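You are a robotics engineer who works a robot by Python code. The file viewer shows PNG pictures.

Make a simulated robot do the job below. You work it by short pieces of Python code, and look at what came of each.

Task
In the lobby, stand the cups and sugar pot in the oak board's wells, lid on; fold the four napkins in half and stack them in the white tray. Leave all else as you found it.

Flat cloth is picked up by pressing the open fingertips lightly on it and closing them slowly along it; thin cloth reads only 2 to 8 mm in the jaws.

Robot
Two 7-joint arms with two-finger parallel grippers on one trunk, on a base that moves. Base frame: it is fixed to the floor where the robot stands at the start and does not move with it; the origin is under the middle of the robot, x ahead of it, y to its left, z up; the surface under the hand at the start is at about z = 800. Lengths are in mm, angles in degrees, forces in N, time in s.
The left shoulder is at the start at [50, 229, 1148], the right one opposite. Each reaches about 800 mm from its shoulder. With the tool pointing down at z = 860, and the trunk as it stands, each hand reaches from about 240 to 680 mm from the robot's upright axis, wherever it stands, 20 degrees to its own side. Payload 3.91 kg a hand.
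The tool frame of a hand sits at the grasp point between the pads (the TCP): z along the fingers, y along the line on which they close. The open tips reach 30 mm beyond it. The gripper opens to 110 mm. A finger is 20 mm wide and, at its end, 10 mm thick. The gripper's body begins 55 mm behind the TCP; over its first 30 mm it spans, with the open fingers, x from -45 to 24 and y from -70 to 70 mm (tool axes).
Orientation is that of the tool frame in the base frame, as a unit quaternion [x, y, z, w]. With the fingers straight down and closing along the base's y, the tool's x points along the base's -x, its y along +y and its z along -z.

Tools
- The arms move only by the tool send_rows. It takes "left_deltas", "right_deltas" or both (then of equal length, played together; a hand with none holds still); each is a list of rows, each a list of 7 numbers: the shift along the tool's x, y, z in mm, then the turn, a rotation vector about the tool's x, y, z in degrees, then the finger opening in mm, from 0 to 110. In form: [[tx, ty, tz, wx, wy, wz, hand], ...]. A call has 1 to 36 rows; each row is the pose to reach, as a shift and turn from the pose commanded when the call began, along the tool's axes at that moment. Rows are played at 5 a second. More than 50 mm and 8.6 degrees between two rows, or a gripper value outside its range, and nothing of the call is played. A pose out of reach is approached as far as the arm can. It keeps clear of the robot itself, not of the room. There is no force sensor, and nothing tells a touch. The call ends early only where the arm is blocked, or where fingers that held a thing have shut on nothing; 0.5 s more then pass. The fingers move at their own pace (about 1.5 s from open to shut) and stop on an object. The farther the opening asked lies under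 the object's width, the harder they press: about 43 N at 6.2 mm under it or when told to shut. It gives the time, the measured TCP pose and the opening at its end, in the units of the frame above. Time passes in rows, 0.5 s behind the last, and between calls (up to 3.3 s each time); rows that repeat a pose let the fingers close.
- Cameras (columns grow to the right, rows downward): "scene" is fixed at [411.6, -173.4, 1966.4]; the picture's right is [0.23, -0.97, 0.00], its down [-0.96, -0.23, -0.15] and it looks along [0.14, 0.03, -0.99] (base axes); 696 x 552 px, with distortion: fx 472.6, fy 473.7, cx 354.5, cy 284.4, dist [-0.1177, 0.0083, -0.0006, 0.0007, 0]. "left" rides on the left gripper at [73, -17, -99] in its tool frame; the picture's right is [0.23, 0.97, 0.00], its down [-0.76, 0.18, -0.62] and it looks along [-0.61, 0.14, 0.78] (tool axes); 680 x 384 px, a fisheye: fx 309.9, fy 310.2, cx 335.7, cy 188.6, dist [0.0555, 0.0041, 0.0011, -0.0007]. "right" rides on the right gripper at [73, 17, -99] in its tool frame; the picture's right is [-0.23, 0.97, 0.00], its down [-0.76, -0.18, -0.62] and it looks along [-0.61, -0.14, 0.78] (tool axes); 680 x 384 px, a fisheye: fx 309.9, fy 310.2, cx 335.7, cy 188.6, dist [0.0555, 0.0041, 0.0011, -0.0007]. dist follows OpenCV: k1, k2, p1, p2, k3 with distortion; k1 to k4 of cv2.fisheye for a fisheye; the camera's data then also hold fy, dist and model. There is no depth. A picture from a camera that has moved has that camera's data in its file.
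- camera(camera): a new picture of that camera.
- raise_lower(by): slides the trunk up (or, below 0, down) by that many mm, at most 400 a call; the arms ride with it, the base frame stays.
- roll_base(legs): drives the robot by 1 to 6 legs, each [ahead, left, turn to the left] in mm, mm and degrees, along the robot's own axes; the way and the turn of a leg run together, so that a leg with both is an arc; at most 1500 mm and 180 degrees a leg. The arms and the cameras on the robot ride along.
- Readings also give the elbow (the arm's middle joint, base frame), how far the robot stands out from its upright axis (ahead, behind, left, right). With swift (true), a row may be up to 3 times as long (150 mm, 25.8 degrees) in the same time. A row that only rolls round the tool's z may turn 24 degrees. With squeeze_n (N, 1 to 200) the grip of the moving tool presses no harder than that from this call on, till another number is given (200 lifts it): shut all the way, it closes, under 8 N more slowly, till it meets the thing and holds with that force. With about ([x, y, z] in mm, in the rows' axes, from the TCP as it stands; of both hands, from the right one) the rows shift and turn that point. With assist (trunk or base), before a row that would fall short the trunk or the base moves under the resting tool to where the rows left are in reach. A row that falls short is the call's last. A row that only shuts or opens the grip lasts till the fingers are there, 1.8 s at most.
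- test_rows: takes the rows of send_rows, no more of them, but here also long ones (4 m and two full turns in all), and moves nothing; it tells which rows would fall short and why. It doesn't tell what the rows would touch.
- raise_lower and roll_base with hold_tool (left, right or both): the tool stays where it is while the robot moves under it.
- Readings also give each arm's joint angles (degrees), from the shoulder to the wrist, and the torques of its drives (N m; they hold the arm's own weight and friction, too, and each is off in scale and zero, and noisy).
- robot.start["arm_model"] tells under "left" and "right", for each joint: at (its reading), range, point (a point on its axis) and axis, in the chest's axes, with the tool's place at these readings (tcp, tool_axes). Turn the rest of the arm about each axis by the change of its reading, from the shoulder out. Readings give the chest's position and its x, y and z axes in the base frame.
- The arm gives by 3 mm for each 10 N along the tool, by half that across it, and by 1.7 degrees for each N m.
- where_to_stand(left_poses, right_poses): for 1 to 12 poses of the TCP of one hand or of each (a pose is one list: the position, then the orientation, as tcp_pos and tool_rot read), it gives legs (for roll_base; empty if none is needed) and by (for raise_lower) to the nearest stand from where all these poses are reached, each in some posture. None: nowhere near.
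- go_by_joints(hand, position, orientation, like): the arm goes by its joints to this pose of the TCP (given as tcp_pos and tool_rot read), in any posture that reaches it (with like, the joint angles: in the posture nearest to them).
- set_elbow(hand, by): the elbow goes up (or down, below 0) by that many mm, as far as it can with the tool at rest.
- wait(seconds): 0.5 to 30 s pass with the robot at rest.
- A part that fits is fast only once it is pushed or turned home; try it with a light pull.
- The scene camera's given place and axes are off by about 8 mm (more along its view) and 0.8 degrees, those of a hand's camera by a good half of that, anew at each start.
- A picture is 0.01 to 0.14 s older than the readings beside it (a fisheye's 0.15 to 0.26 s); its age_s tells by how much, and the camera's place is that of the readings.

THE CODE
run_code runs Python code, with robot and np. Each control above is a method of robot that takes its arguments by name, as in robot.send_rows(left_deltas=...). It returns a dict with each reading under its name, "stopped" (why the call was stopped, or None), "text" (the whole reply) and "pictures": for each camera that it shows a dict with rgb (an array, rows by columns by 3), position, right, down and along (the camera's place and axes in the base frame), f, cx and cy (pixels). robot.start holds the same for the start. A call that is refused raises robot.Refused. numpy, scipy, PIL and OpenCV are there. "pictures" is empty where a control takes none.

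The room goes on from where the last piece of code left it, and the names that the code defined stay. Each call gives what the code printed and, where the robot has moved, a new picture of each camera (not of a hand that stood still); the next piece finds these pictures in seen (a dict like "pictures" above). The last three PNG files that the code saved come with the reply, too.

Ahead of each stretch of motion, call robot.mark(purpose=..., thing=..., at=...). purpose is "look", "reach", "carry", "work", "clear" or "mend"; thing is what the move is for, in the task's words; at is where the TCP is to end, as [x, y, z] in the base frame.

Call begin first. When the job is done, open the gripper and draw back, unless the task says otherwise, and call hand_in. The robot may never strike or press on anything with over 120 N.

Request:
begin()

```text
The code runs in /workdir/runs/start0.
time_s: 0.0
left_tcp_pos: [313.8, 154.9, 933.5]
left_tool_rot: [-0.001, 1.0, -0.001, -0.004]
left_opening: 110.1
left_joint angles: [134.1, 28.6, -143.7, 133.7, 105.1, -45.7, 80.2]
left_joint torques: [9.59, -0.57, 3.45, -1.3, 0.04, -0.08, 0.03]
left_elbow: [260.9, 367.0, 1330.0]
right_tcp_pos: [514.3, -209.6, 967.2]
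right_tool_rot: [-0.002, 1.0, 0.003, 0.002]
right_opening: 110.1
right_joint angles: [82.7, 40.5, -77.7, 88.7, -95.7, 97.0, -133.0]
right_joint torques: [13.84, 0.63, 6.35, 0.61, -0.02, -0.09, 0.06]
right_elbow: [296.9, -415.9, 1121.0]
trunk travel left (down, up): [-368.0, 135.0]
robot x, y, heading: [-0.9, 0.3, 0.0]
stands out: [560.0, 300.0, 440.0, 480.0]
chest position: [-0.1, 0.1, 1147.9]
chest axes: [[1.0, 0.0, 0.0], [0.0, 1.0, 0.0], [0.0, 0.0, 1.0]]
at 0 s; pictures: scene, right, left
```

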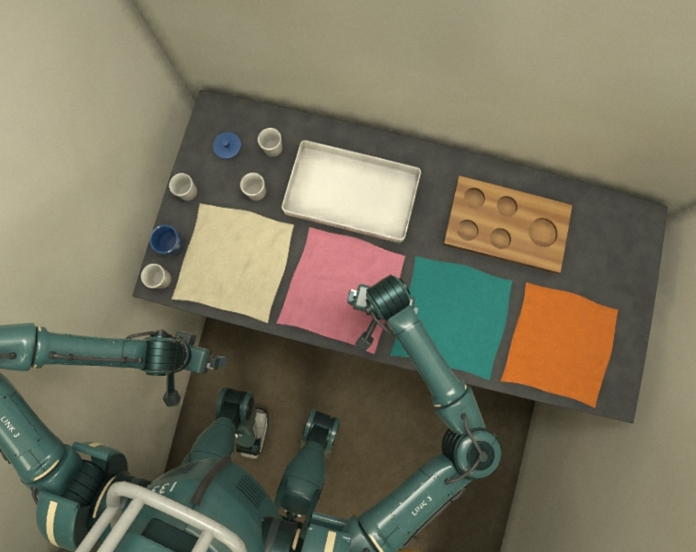

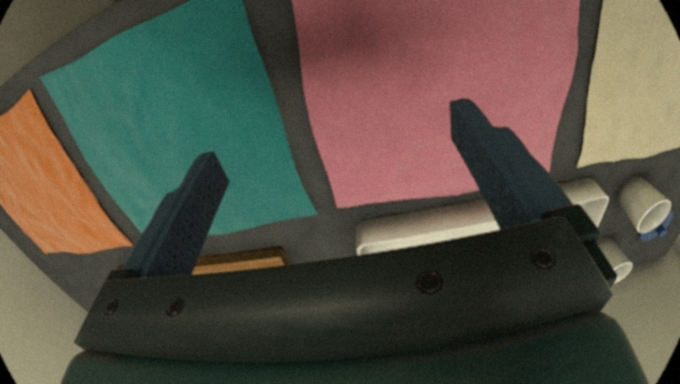

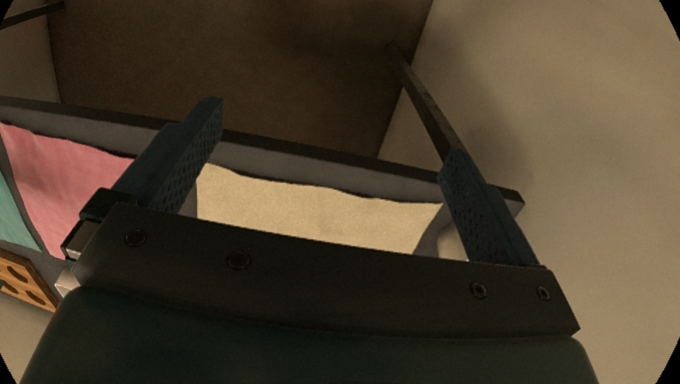

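```python
import cv2, json
from PIL import Image
from scipy.spatial.transform import Rotation as R
st=robot.start
print(st.keys())
for k,v in st['pictures'].items():
    print(k,{a:b for a,b in v.items() if a!='rgb'})
print(json.dumps(st['arm_model'],default=lambda x:np.array(x).tolist()))
im=st['pictures']['scene']['rgb']
def crop(im,x0,y0,x1,y1,s,name):
    c=Image.fromarray(im[y0:y1,x0:x1]).resize(((x1-x0)*s,(y1-y0)*s),Image.BICUBIC); c.save(name)
crop(im,120,100,320,320,5,'a.png')
crop(im,400,150,640,420,4,'b.png')
crop(im,260,120,460,370,4,'c.png')
```

```text
dict_keys(['stopped', 'text', 'time_s', 'left_tcp_pos', 'left_tool_rot', 'left_opening', 'left_joint angles', 'left_joint torques', 'left_elbow', 'right_tcp_pos', 'right_tool_rot', 'right_opening', 'right_joint angles', 'right_joint torques', 'right_elbow', 'trunk travel left (down, up)', 'robot x, y, heading', 'stands out', 'chest position', 'chest axes', 'pictures', 'arm_model'])
scene {'position': array([ 411.6, -173.4, 1966.4]), 'right': array([ 0.2349, -0.972 ,  0.    ]), 'down': array([-0.9616, -0.2324, -0.1458]), 'along': array([ 0.1417,  0.0342, -0.9893]), 'f': 472.6, 'cx': 354.5, 'cy': 284.4, 'fy': 473.7, 'dist': array([-0.1177,  0.0083, -0.0006,  0.0007,  0.    ]), 'model': 'radial', 'age_s': 0.043}
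right {'position': array([ 440.5, -192.8, 1066.3]), 'right': array([0.2233, 0.9747, 0.0068]), 'down': array([ 0.7612, -0.1787,  0.6235]), 'along': array([ 0.609 , -0.1341, -0.7817]), 'f': 309.9, 'cx': 335.7, 'cy': 188.6, 'fy': 310.2, 'dist': array([ 0.0555,  0.0041,  0.0011, -0.0007]), 'model': 'fisheye', 'age_s': 0.18}
left {'position': array([ 241.6,  137.3, 1032.8]), 'right': array([-0.229 ,  0.9734,  0.0023]), 'down': array([0.7679, 0.1792, 0.6149]), 'along': array([ 0.5982,  0.1425, -0.7886]), 'f': 309.9, 'cx': 335.7, 'cy': 188.6, 'fy': 310.2, 'dist': array([ 0.0555,  0.0041,  0.0011, -0.0007]), 'model': 'fisheye', 'age_s': 0.179}
{"left": {"at": [134.06, 28.64, -143.74, 133.68, 105.11, -45.74, 80.15], "range": [[-66.0, 170.0], [-23.0, 147.0], [-147.0, 147.0], [2.0, 144.0], [-164.0, 164.0], [-115.0, 115.0], [-172.0, 172.0]], "point": [[50.0, 164.6, 0.0], [50.0, 229.0, 0.0], [108.7, 273.6, 56.8], [260.8, 367.2, 181.6], [291.7, 299.1, 118.1], [315.7, 155.0, -24.3], [315.2, 154.9, -79.3]], "axis": [[0.0, -1.0, 0.0], [-0.6954, 0.0, 0.7186], [-0.6307, -0.4793, -0.6103], [0.1336, 0.7076, -0.6938], [-0.1173, 0.7065, 0.698], [-0.9849, -0.173, 0.0096], [0.0095, 0.0016, 1.0]], "slides": [false, false, false, false, false, false, false], "tcp": [313.9, 154.7, -214.3], "tool_axes": [[-1.0, -0.002, 0.0095], [-0.002, 1.0, -0.0016], [-0.0095, -0.0016, -1.0]]}, "right": {"at": [82.69, 40.54, -77.68, 88.73, -95.69, 97.04, -133.02], "range": [[-66.0, 170.0], [-23.0, 147.0], [-147.0, 147.0], [2.0, 144.0], [-164.0, 164.0], [-115.0, 115.0], [-172.0, 172.0]], "point": [[50.0, -164.6, 0.0], [50.0, -229.0, 0.0], [120.1, -289.4, -9.0], [296.8, -415.6, -27.3], [376.3, -359.1, -17.0], [513.7, -210.6, 9.3], [513.8, -210.3, -45.7]], "axis": [[0.0, -1.0, 0.0], [-0.1272, 0.0, -0.9919], [0.7538, -0.6499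, -0.0967], [-0.0133, -0.1621, 0.9867], [0.6735, 0.7279, 0.1287], [-0.7341, 0.679, 0.0012], [0.0034, 0.0054, -1.0]], "slides": [false, false, false, false, false, false, false], "tcp": [514.3, -209.5, -180.7], "tool_axes": [[-1.0, -0.0043, -0.0034], [-0.0044, 1.0, 0.0053], [0.0034, 0.0054, -1.0]]}}
at 0 s; pictures: a.png, b.png, c.png
```

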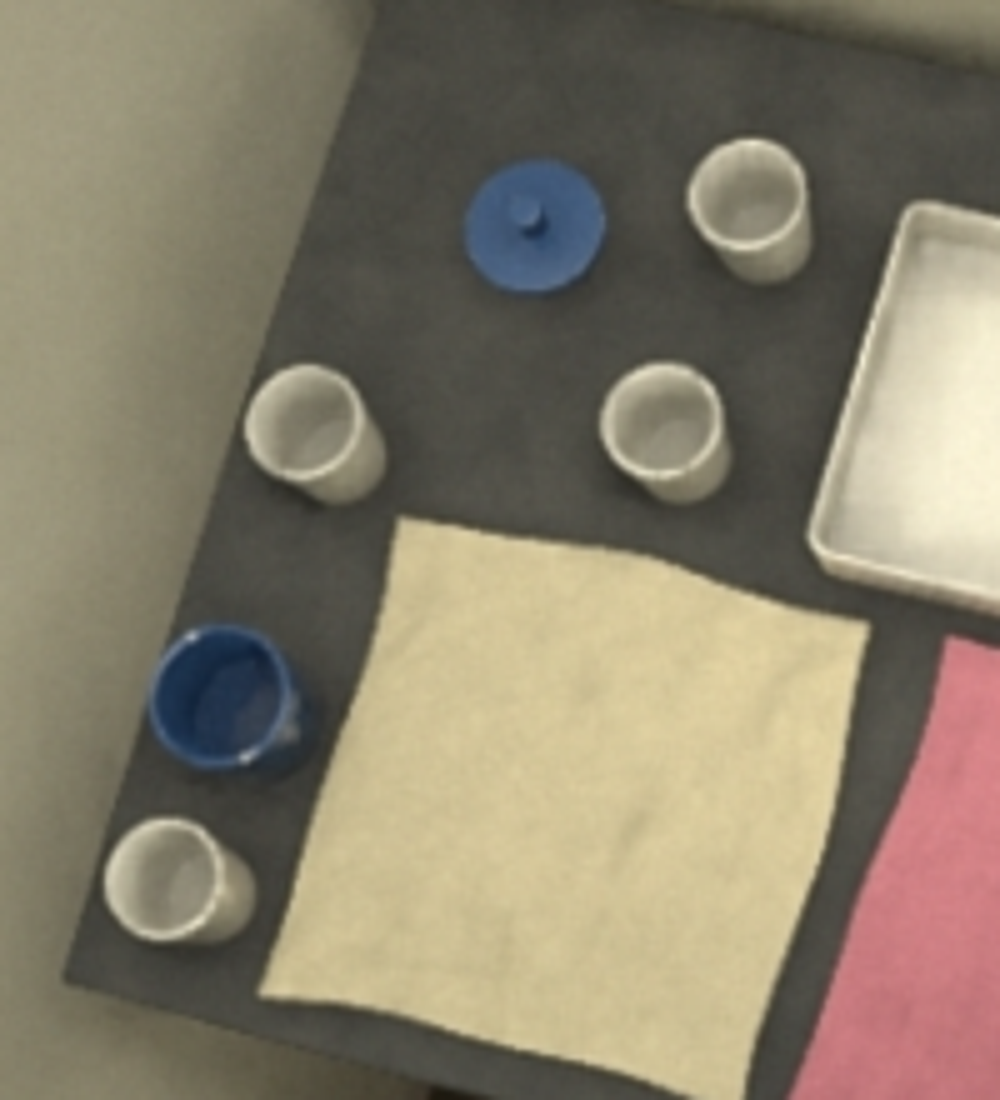

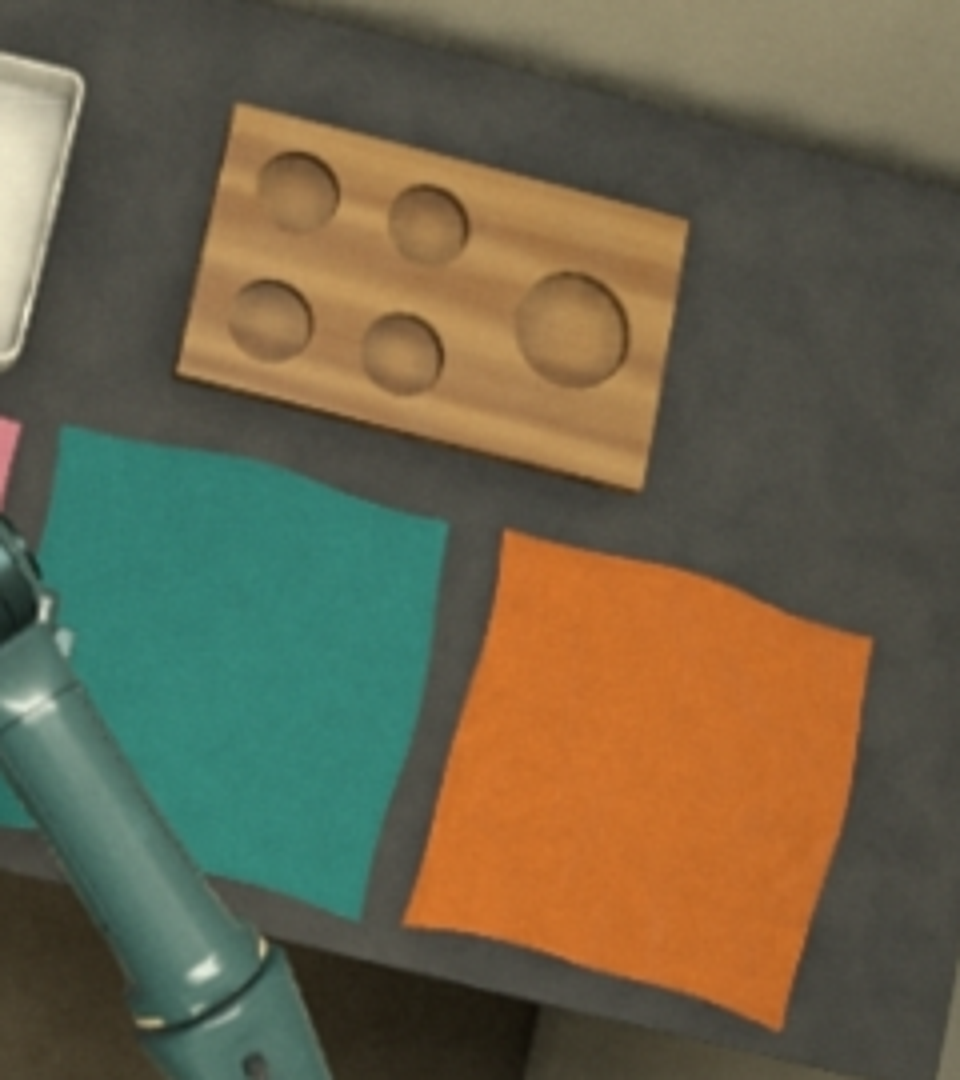

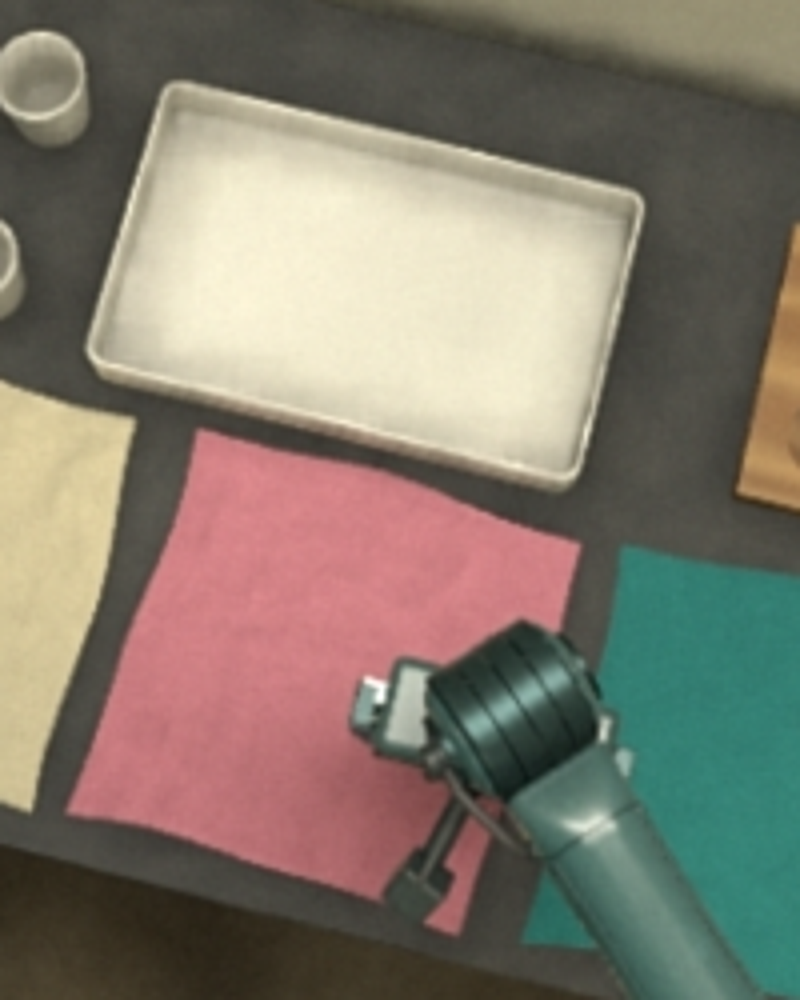

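```python
def camM(p): return np.array([p['right'],p['down'],p['along']],float)
def proj(p,X):
    X=np.asarray(X,float); sh=X.shape[:-1]
    c=(X.reshape(-1,3)-p['position'])@camM(p).T
    d=p['dist']
    if p['model']=='fisheye':
        r=np.hypot(c[:,0],c[:,1]); th=np.arctan2(r,c[:,2])
        td=th*(1+d[0]*th**2+d[1]*th**4+d[2]*th**6+d[3]*th**8)
        s=td/np.maximum(r,1e-9); x=c[:,0]*s; y=c[:,1]*s
    else:
        a=c[:,0]/c[:,2]; b=c[:,1]/c[:,2]; r2=a*a+b*b
        k=1+d[0]*r2+d[1]*r2**2+d[4]*r2**3
        x=a*k+2*d[2]*a*b+d[3]*(r2+2*a*a); y=b*k+d[2]*(r2+2*b*b)+2*d[3]*a*b
    return np.stack([p['cx']+p['f']*x,p['cy']+p['fy']*y],-1).reshape(sh+(2,))
def ray(p,uv):
    uv=np.asarray(uv,float).reshape(-1,1,2)
    K=np.array([[p['f'],0,p['cx']],[0,p['fy'],p['cy']],[0,0,1]])
    if p['model']=='fisheye':
        x=(uv[:,0,0]-p['cx'])/p['f']; y=(uv[:,0,1]-p['cy'])/p['fy']; td=np.hypot(x,y); th=td.copy(); d=p['dist']
        for i in range(20):
            th=td/(1+d[0]*th**2+d[1]*th**4+d[2]*th**6+d[3]*th**8)
        s=np.sin(th)/np.maximum(td,1e-9)
        c=np.stack([x*s,y*s,np.cos(th)],-1)
    else:
        n=cv2.undistortPointsIter(uv,K,np.array(p['dist'],float),None,None,(3,50,1e-9))[:,0]
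        c=np.c_[n,np.ones(len(n))]
    c=c@camM(p); return c/np.linalg.norm(c,axis=1,keepdims=True)
def bp(p,uv,z):
    r=ray(p,uv); t=(np.asarray(z)-p['position'][2])/r[:,2]
    o=p['position']+r*t[:,None]
    return o[0] if np.ndim(uv)==1 else o
def topview(p,x0,x1,y0,y1,z,s=1.0,name=None,grid=50,pts=None):
    # image: up = +x, left = +y
    xs=np.arange(x1,x0,-1/s); ys=np.arange(y1,y0,-1/s)
    X,Y=np.meshgrid(xs,ys,indexing='ij')
    uv=proj(p,np.stack([X,Y,np.full_like(X,z)],-1)).astype(np.float32)
    o=cv2.remap(p['rgb'],uv[...,0],uv[...,1],cv2.INTER_CUBIC)
    o=np.ascontiguousarray(o)
    if grid:
        ov=o.copy()
        for x in np.arange(np.ceil(x0/grid)*grid,x1,grid):
            r=int(round((x1-x)*s)); cv2.line(ov,(0,r),(o.shape[1],r),(255,255,0),1)
        for y in np.arange(np.ceil(y0/grid)*grid,y1,grid):
            c=int(round((y1-y)*s)); cv2.line(ov,(c,0),(c,o.shape[0]),(255,255,0),1)
        o=cv2.addWeighted(o,0.75,ov,0.25,0)
        for x in np.arange(np.ceil(x0/grid)*grid,x1,grid):
            r=int(round((x1-x)*s)); cv2.putText(o,str(int(x)),(2,r-2),0,0.4,(255,0,0),1)
        for y in np.arange(np.ceil(y0/grid)*grid,y1,grid):
            c=int(round((y1-y)*s)); cv2.putText(o,str(int(y)),(c+2,12),0,0.4,(255,0,0),1)
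    if pts is not None:
        for q in pts: cv2.drawMarker(o,(int(round((y1-q[1])*s)),int(round((x1-q[0])*s))),(255,0,255),cv2.MARKER_CROSS,10,1)
    if name: Image.fromarray(o).save(name)
    return o
S0=st['pictures']['scene']
topview(S0,350,1100,-1000,500,800,1.0,'a.png')
topview(st['pictures']['right'],350,1000,-800,400,800,1.0,'b.png')
topview(st['pictures']['left'],250,1000,-600,500,800,1.0,'c.png')
```

```text
at 0 s; pictures: a.png, b.png, c.png
```

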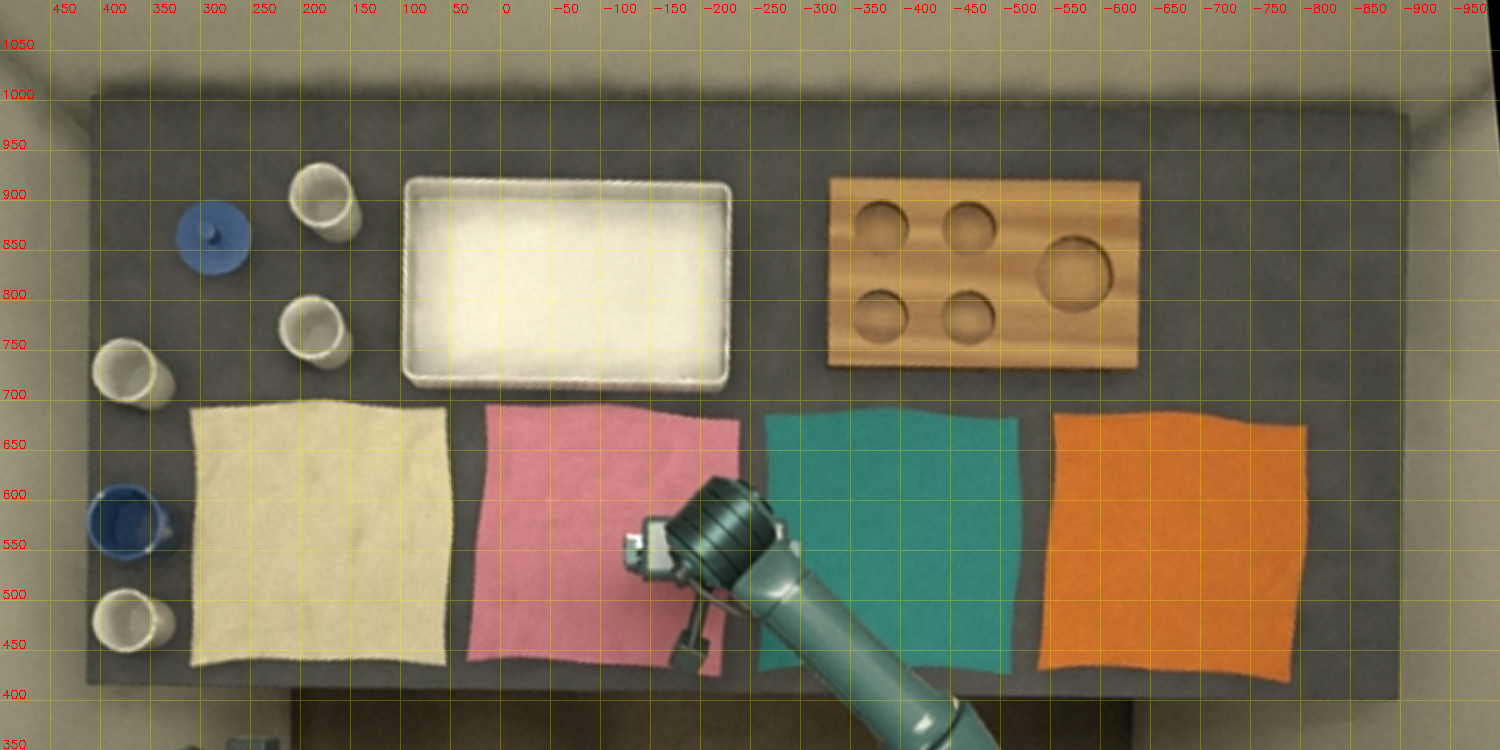

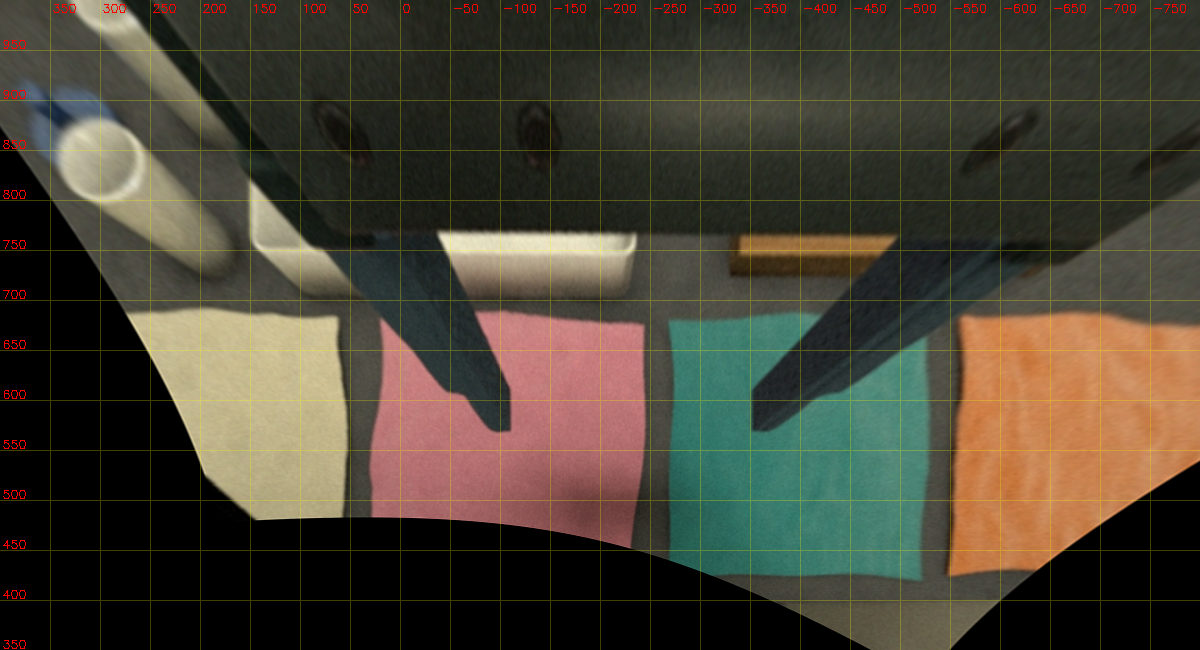

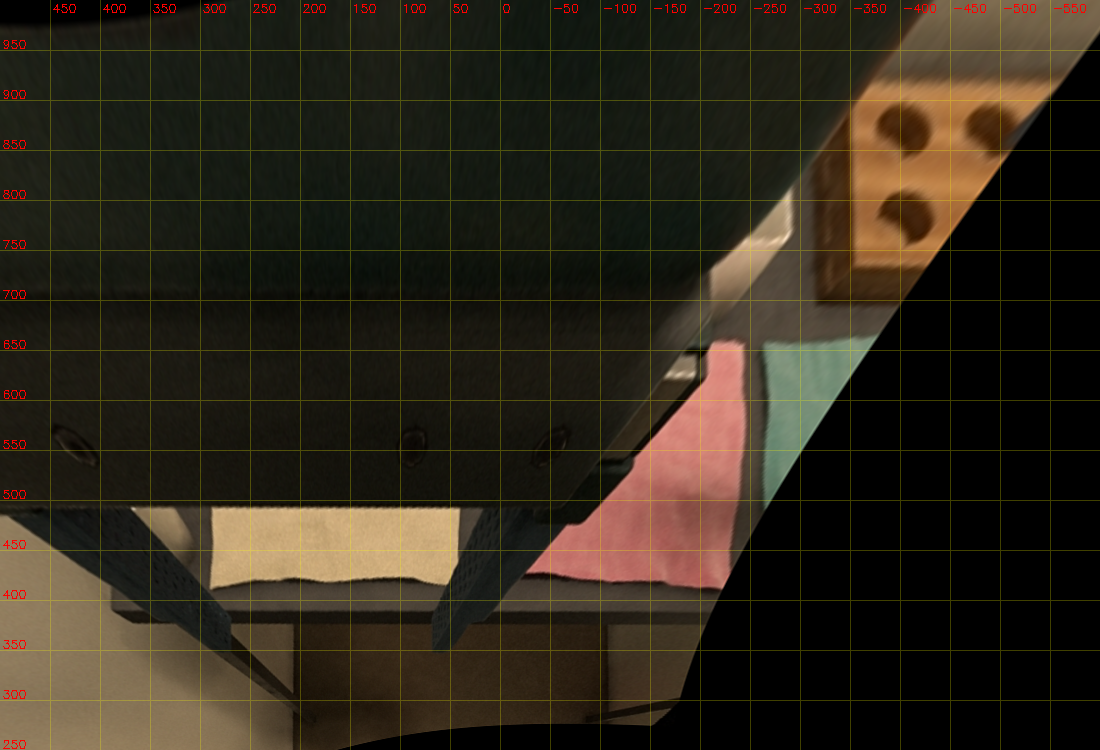

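```python
def snap(cam,n=4):
    ps=[robot.camera(camera=cam)['pictures'][cam] for i in range(n)]
    p=dict(ps[-1]); p['rgb']=np.mean([q['rgb'].astype(float) for q in ps],0).round().astype(np.uint8); return p
r=robot.camera(camera='scene'); print(r['text'])
S0=snap('scene',6); R0=snap('right',4); L0=snap('left',4)
def big(p,name,s=2,gain=1.0):
    im=np.clip(255*(p['rgb']/255.)**(1/gain),0,255).astype(np.uint8)
    Image.fromarray(im).resize((im.shape[1]*s,im.shape[0]*s),Image.BICUBIC).save(name)
big(S0,'a.png',2,1.3);big(R0,'b.png',2,1.5);big(L0,'c.png',2,1.6)
dn=[0,1,0,0]
for nm,P in dict(c1=[480,348,850],c2=[715,348,850],c3=[755,172,850],c4=[880,160,850],lid=[858,282,835],w=[870,-378,860],w2=[870,-465,860],wp=[824,-570,870]).items():
    for h in ['left','right']:
        try:
            o=robot.where_to_stand(**{h+'_poses':[P+dn]}); print(nm,h,o['text'])
        except Exception as e: print(nm,h,e)
```

```text
taken
c1 left legs: []
by: 0.0
c1 right legs: [[150.0, 75.0, 0.0], [0.0, 0.0, 30.0]]
by: 0.0
c2 left legs: [[225.0, 0.0, 0.0]]
by: 0.0
c2 right legs: [[150.0, 75.0, 0.0], [0.0, 0.0, 60.0]]
by: -100.0
c3 left legs: [[225.0, -75.0, 0.0]]
by: 0.0
c3 right legs: [[150.0, 0.0, 0.0], [0.0, 0.0, 60.0]]
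by: 0.0
c4 left legs: [[150.0, 75.0, 0.0], [0.0, 0.0, -60.0]]
by: -100.0
c4 right legs: [[150.0, 75.0, 0.0], [0.0, 0.0, 90.0]]
by: -100.0
lid left legs: [[225.0, 75.0, 0.0], [0.0, 0.0, -15.0]]
by: -100.0
lid right legs: [[150.0, 75.0, 0.0], [0.0, 0.0, 90.0]]
by: -100.0
w left legs: [[150.0, -375.0, 0.0], [0.0, 0.0, -60.0]]
by: -100.0
w right legs: [[150.0, -300.0, 0.0], [0.0, 0.0, 60.0]]
by: -100.0
w2 left legs: [[150.0, -450.0, 0.0], [0.0, 0.0, -60.0]]
by: -100.0
w2 right legs: [[150.0, -375.0, 0.0], [0.0, 0.0, 60.0]]
by: -100.0
wp left legs: [[150.0, -450.0, 0.0], [0.0, 0.0, -60.0]]
by: -100.0
wp right legs: [[225.0, -300.0, 0.0], [0.0, 0.0, 15.0]]
by: -100.0
at 0 s; pictures: scene, a.png, b.png, c.png
```

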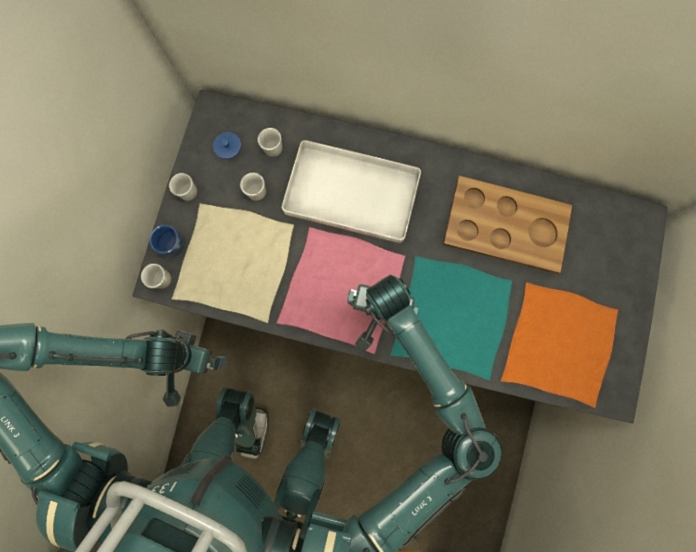

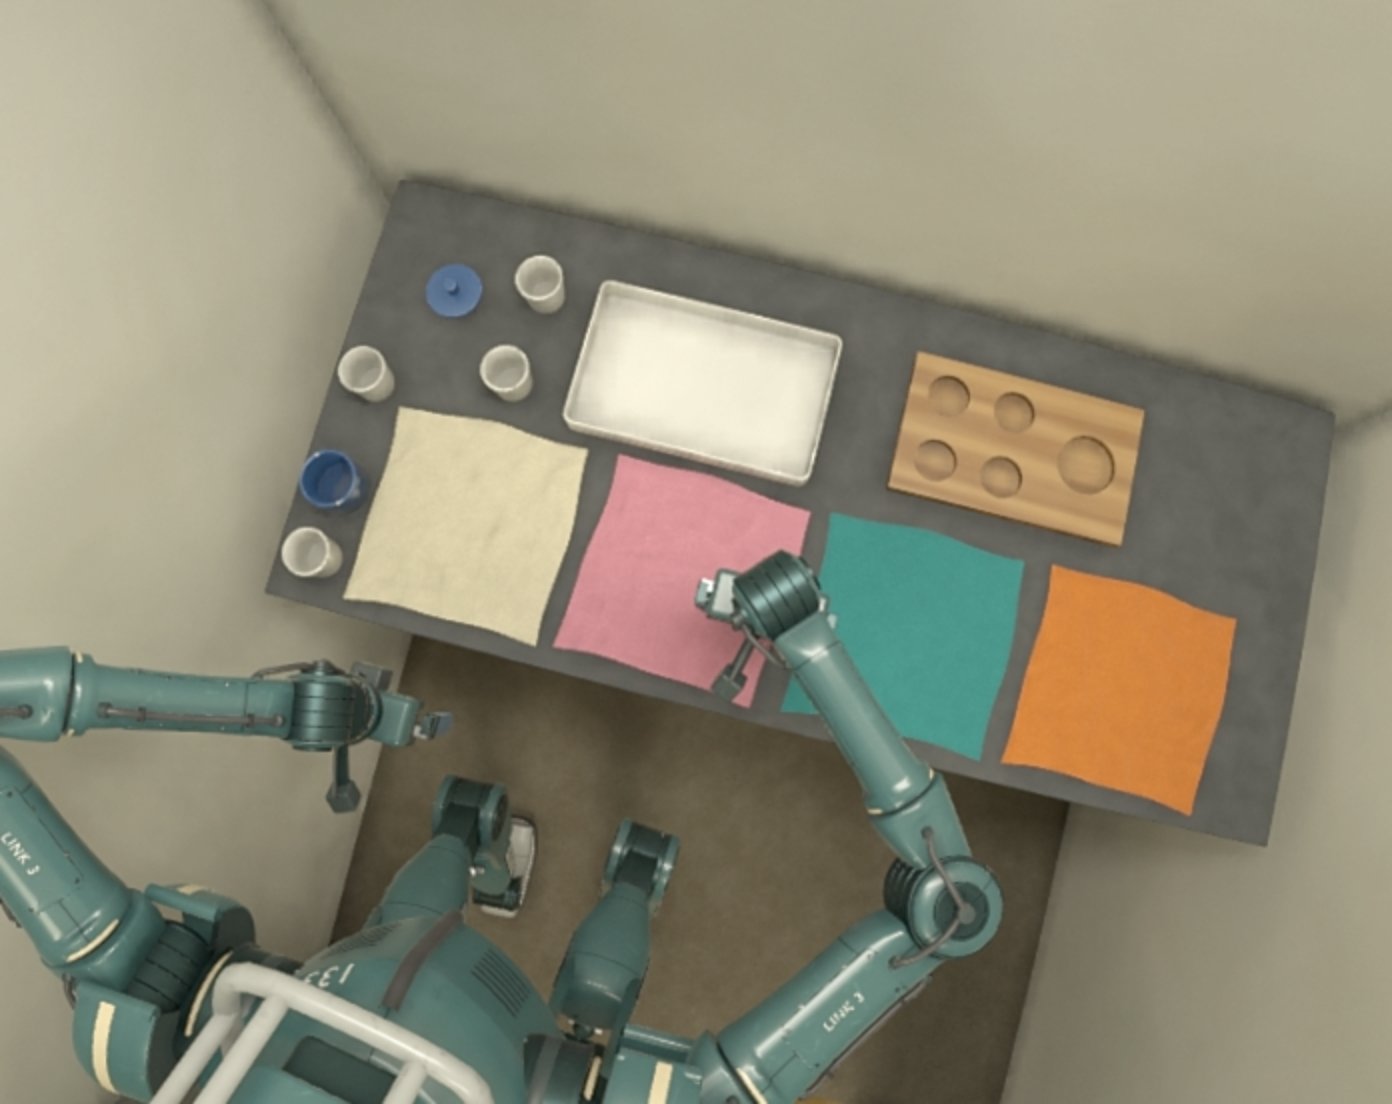

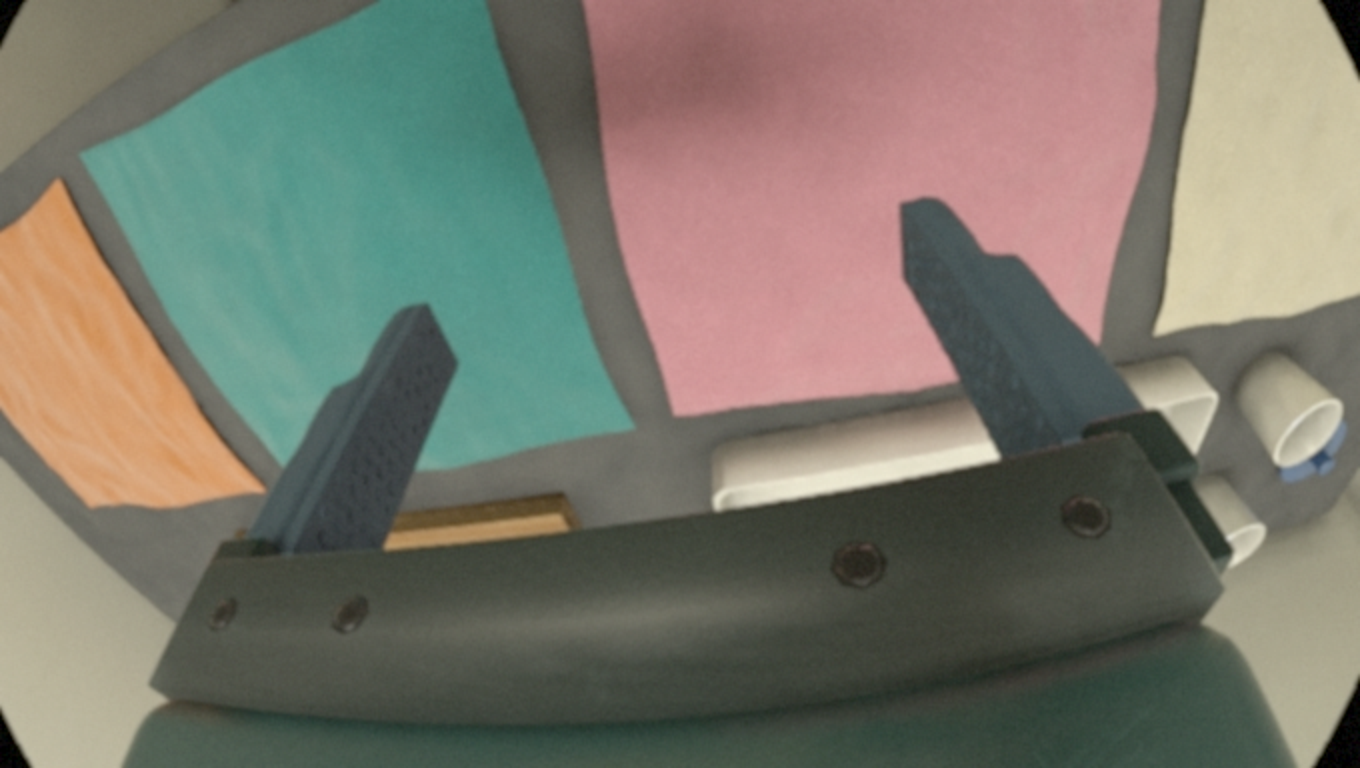

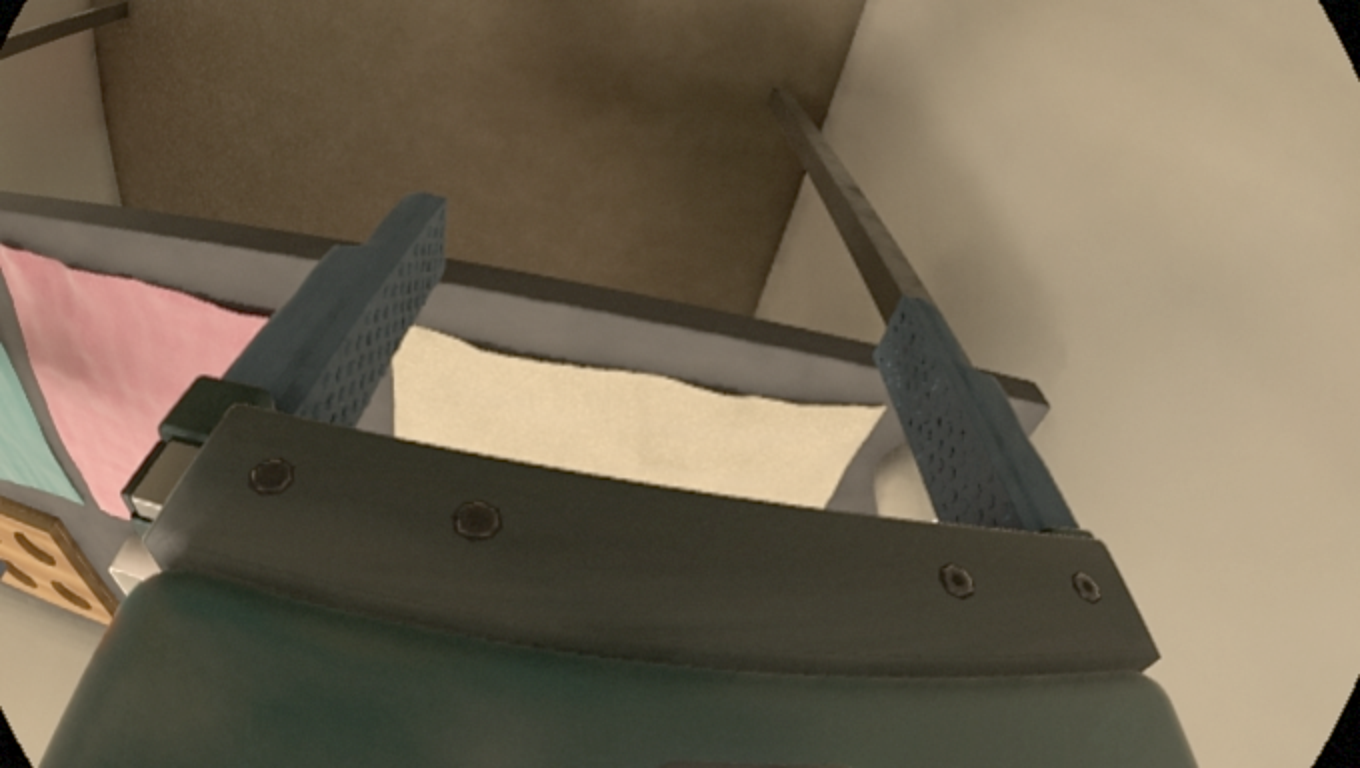

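```python
def pose(r,h): return np.array(r[h+'_tcp_pos'],float), R.from_quat(r[h+'_tool_rot'])
for h,P in (('right',R0),('left',L0)):
    t,Q=pose(st,h)
    print(h,'cam in tool',Q.inv().apply(P['position']-t),'\n',Q.inv().apply(camM(P)))
    pts=np.array([[sx*10,sy*55,30] for sy in(-1,1) for sx in (1,-1)],float)
    print(proj(P,t+Q.apply(pts))*2+0.5)
def zoomgrid(p,centers,name,half=14,s=10,gain=1.4,cols=5):
    im=np.clip(255*(p['rgb']/255.)**(1/gain),0,255).astype(np.uint8)
    im=cv2.copyMakeBorder(im,half,half,half,half,cv2.BORDER_CONSTANT)
    tiles=[]
    for (u,v) in centers:
        ui,vi=int(round(u)),int(round(v))
        t=cv2.resize(im[vi:vi+2*half+1,ui:ui+2*half+1],None,fx=s,fy=s,interpolation=cv2.INTER_CUBIC)
        cv2.drawMarker(t,(int((u-ui+half+0.5)*s),int((v-vi+half+0.5)*s)),(255,0,0),cv2.MARKER_CROSS,12,1)
        cv2.putText(t,'%.1f,%.1f'%(u,v),(2,14),0,0.5,(255,255,0),1)
        tiles.append(t)
    while len(tiles)%cols: tiles.append(np.zeros_like(tiles[0]))
    Image.fromarray(np.vstack([np.hstack(tiles[i:i+cols]) for i in range(0,len(tiles),cols)])).save(name)
h2=lambda d:{k:((u-0.5)/2,(v-0.5)/2) for k,(u,v) in d.items()}
oS=h2(dict(yNL=(344,598),yNR=(537,646),yFR=(588,449),yFL=(400,407),pNL=(553,646),pNR=(750,708),pFR=(810,512),pFL=(619,456),tFL=(830,513),tFR=(1024,561),tNR=(980,760),tNL=(781,712),oFL=(1052,565),oFR=(1236,619),oNL=(1002,763),oNR=(1191,816),TNL=(265,592),TNR=(1266,846),bNL=(889,486),bFL=(918,351)))
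oR=h2(dict(tNR=(81,155),tFL=(635,428),pFR=(674,416),yFR=(1154,335),oNL=(62,179),oFL=(266,492),oFR=(90,507),bNL=(567,513),f1=(428,304),f2=(458,363),f3=(901,205),f4=(904,277)))
oL=h2(dict(yNR=(412,325),yNL=(886,406),tFL=(83,503),pFR=(103,513),TNL=(1049,406),bNL=(47,520),f1=(444,198),f2=(444,273),f3=(903,297),f4=(874,356)))
zoomgrid(S0,list(oS.values()),'a.png');zoomgrid(R0,list(oR.values()),'b.png');zoomgrid(L0,list(oL.values()),'c.png',gain=1.7)
```

```text
right cam in tool [ 73.33423952  17.68944088 -99.29080016] 
 [[-2.27210746e-01  9.73819539e-01 -5.34198919e-05]
 [-7.62976617e-01 -1.78013288e-01 -6.21521787e-01]
 [-6.05319347e-01 -1.41223647e-01  7.83302668e-01]]
[[448.09674961 301.85983045]
 [478.85908678 363.40960096]
 [892.77714501 209.0984393 ]
 [895.74797164 282.75348433]]
left cam in tool [ 73.02718811 -17.65275665 -98.68383849] 
 [[ 0.22707164  0.97385135 -0.00242296]
 [-0.76331051  0.17643251 -0.62138047]
 [-0.60477378  0.14286913  0.78350274]]
[[448.75282759 209.31923607]
 [445.93261384 283.31101985]
 [895.46336776 301.81433052]
 [864.62514337 363.61048175]]
at 0 s; pictures: a.png, b.png, c.png
```

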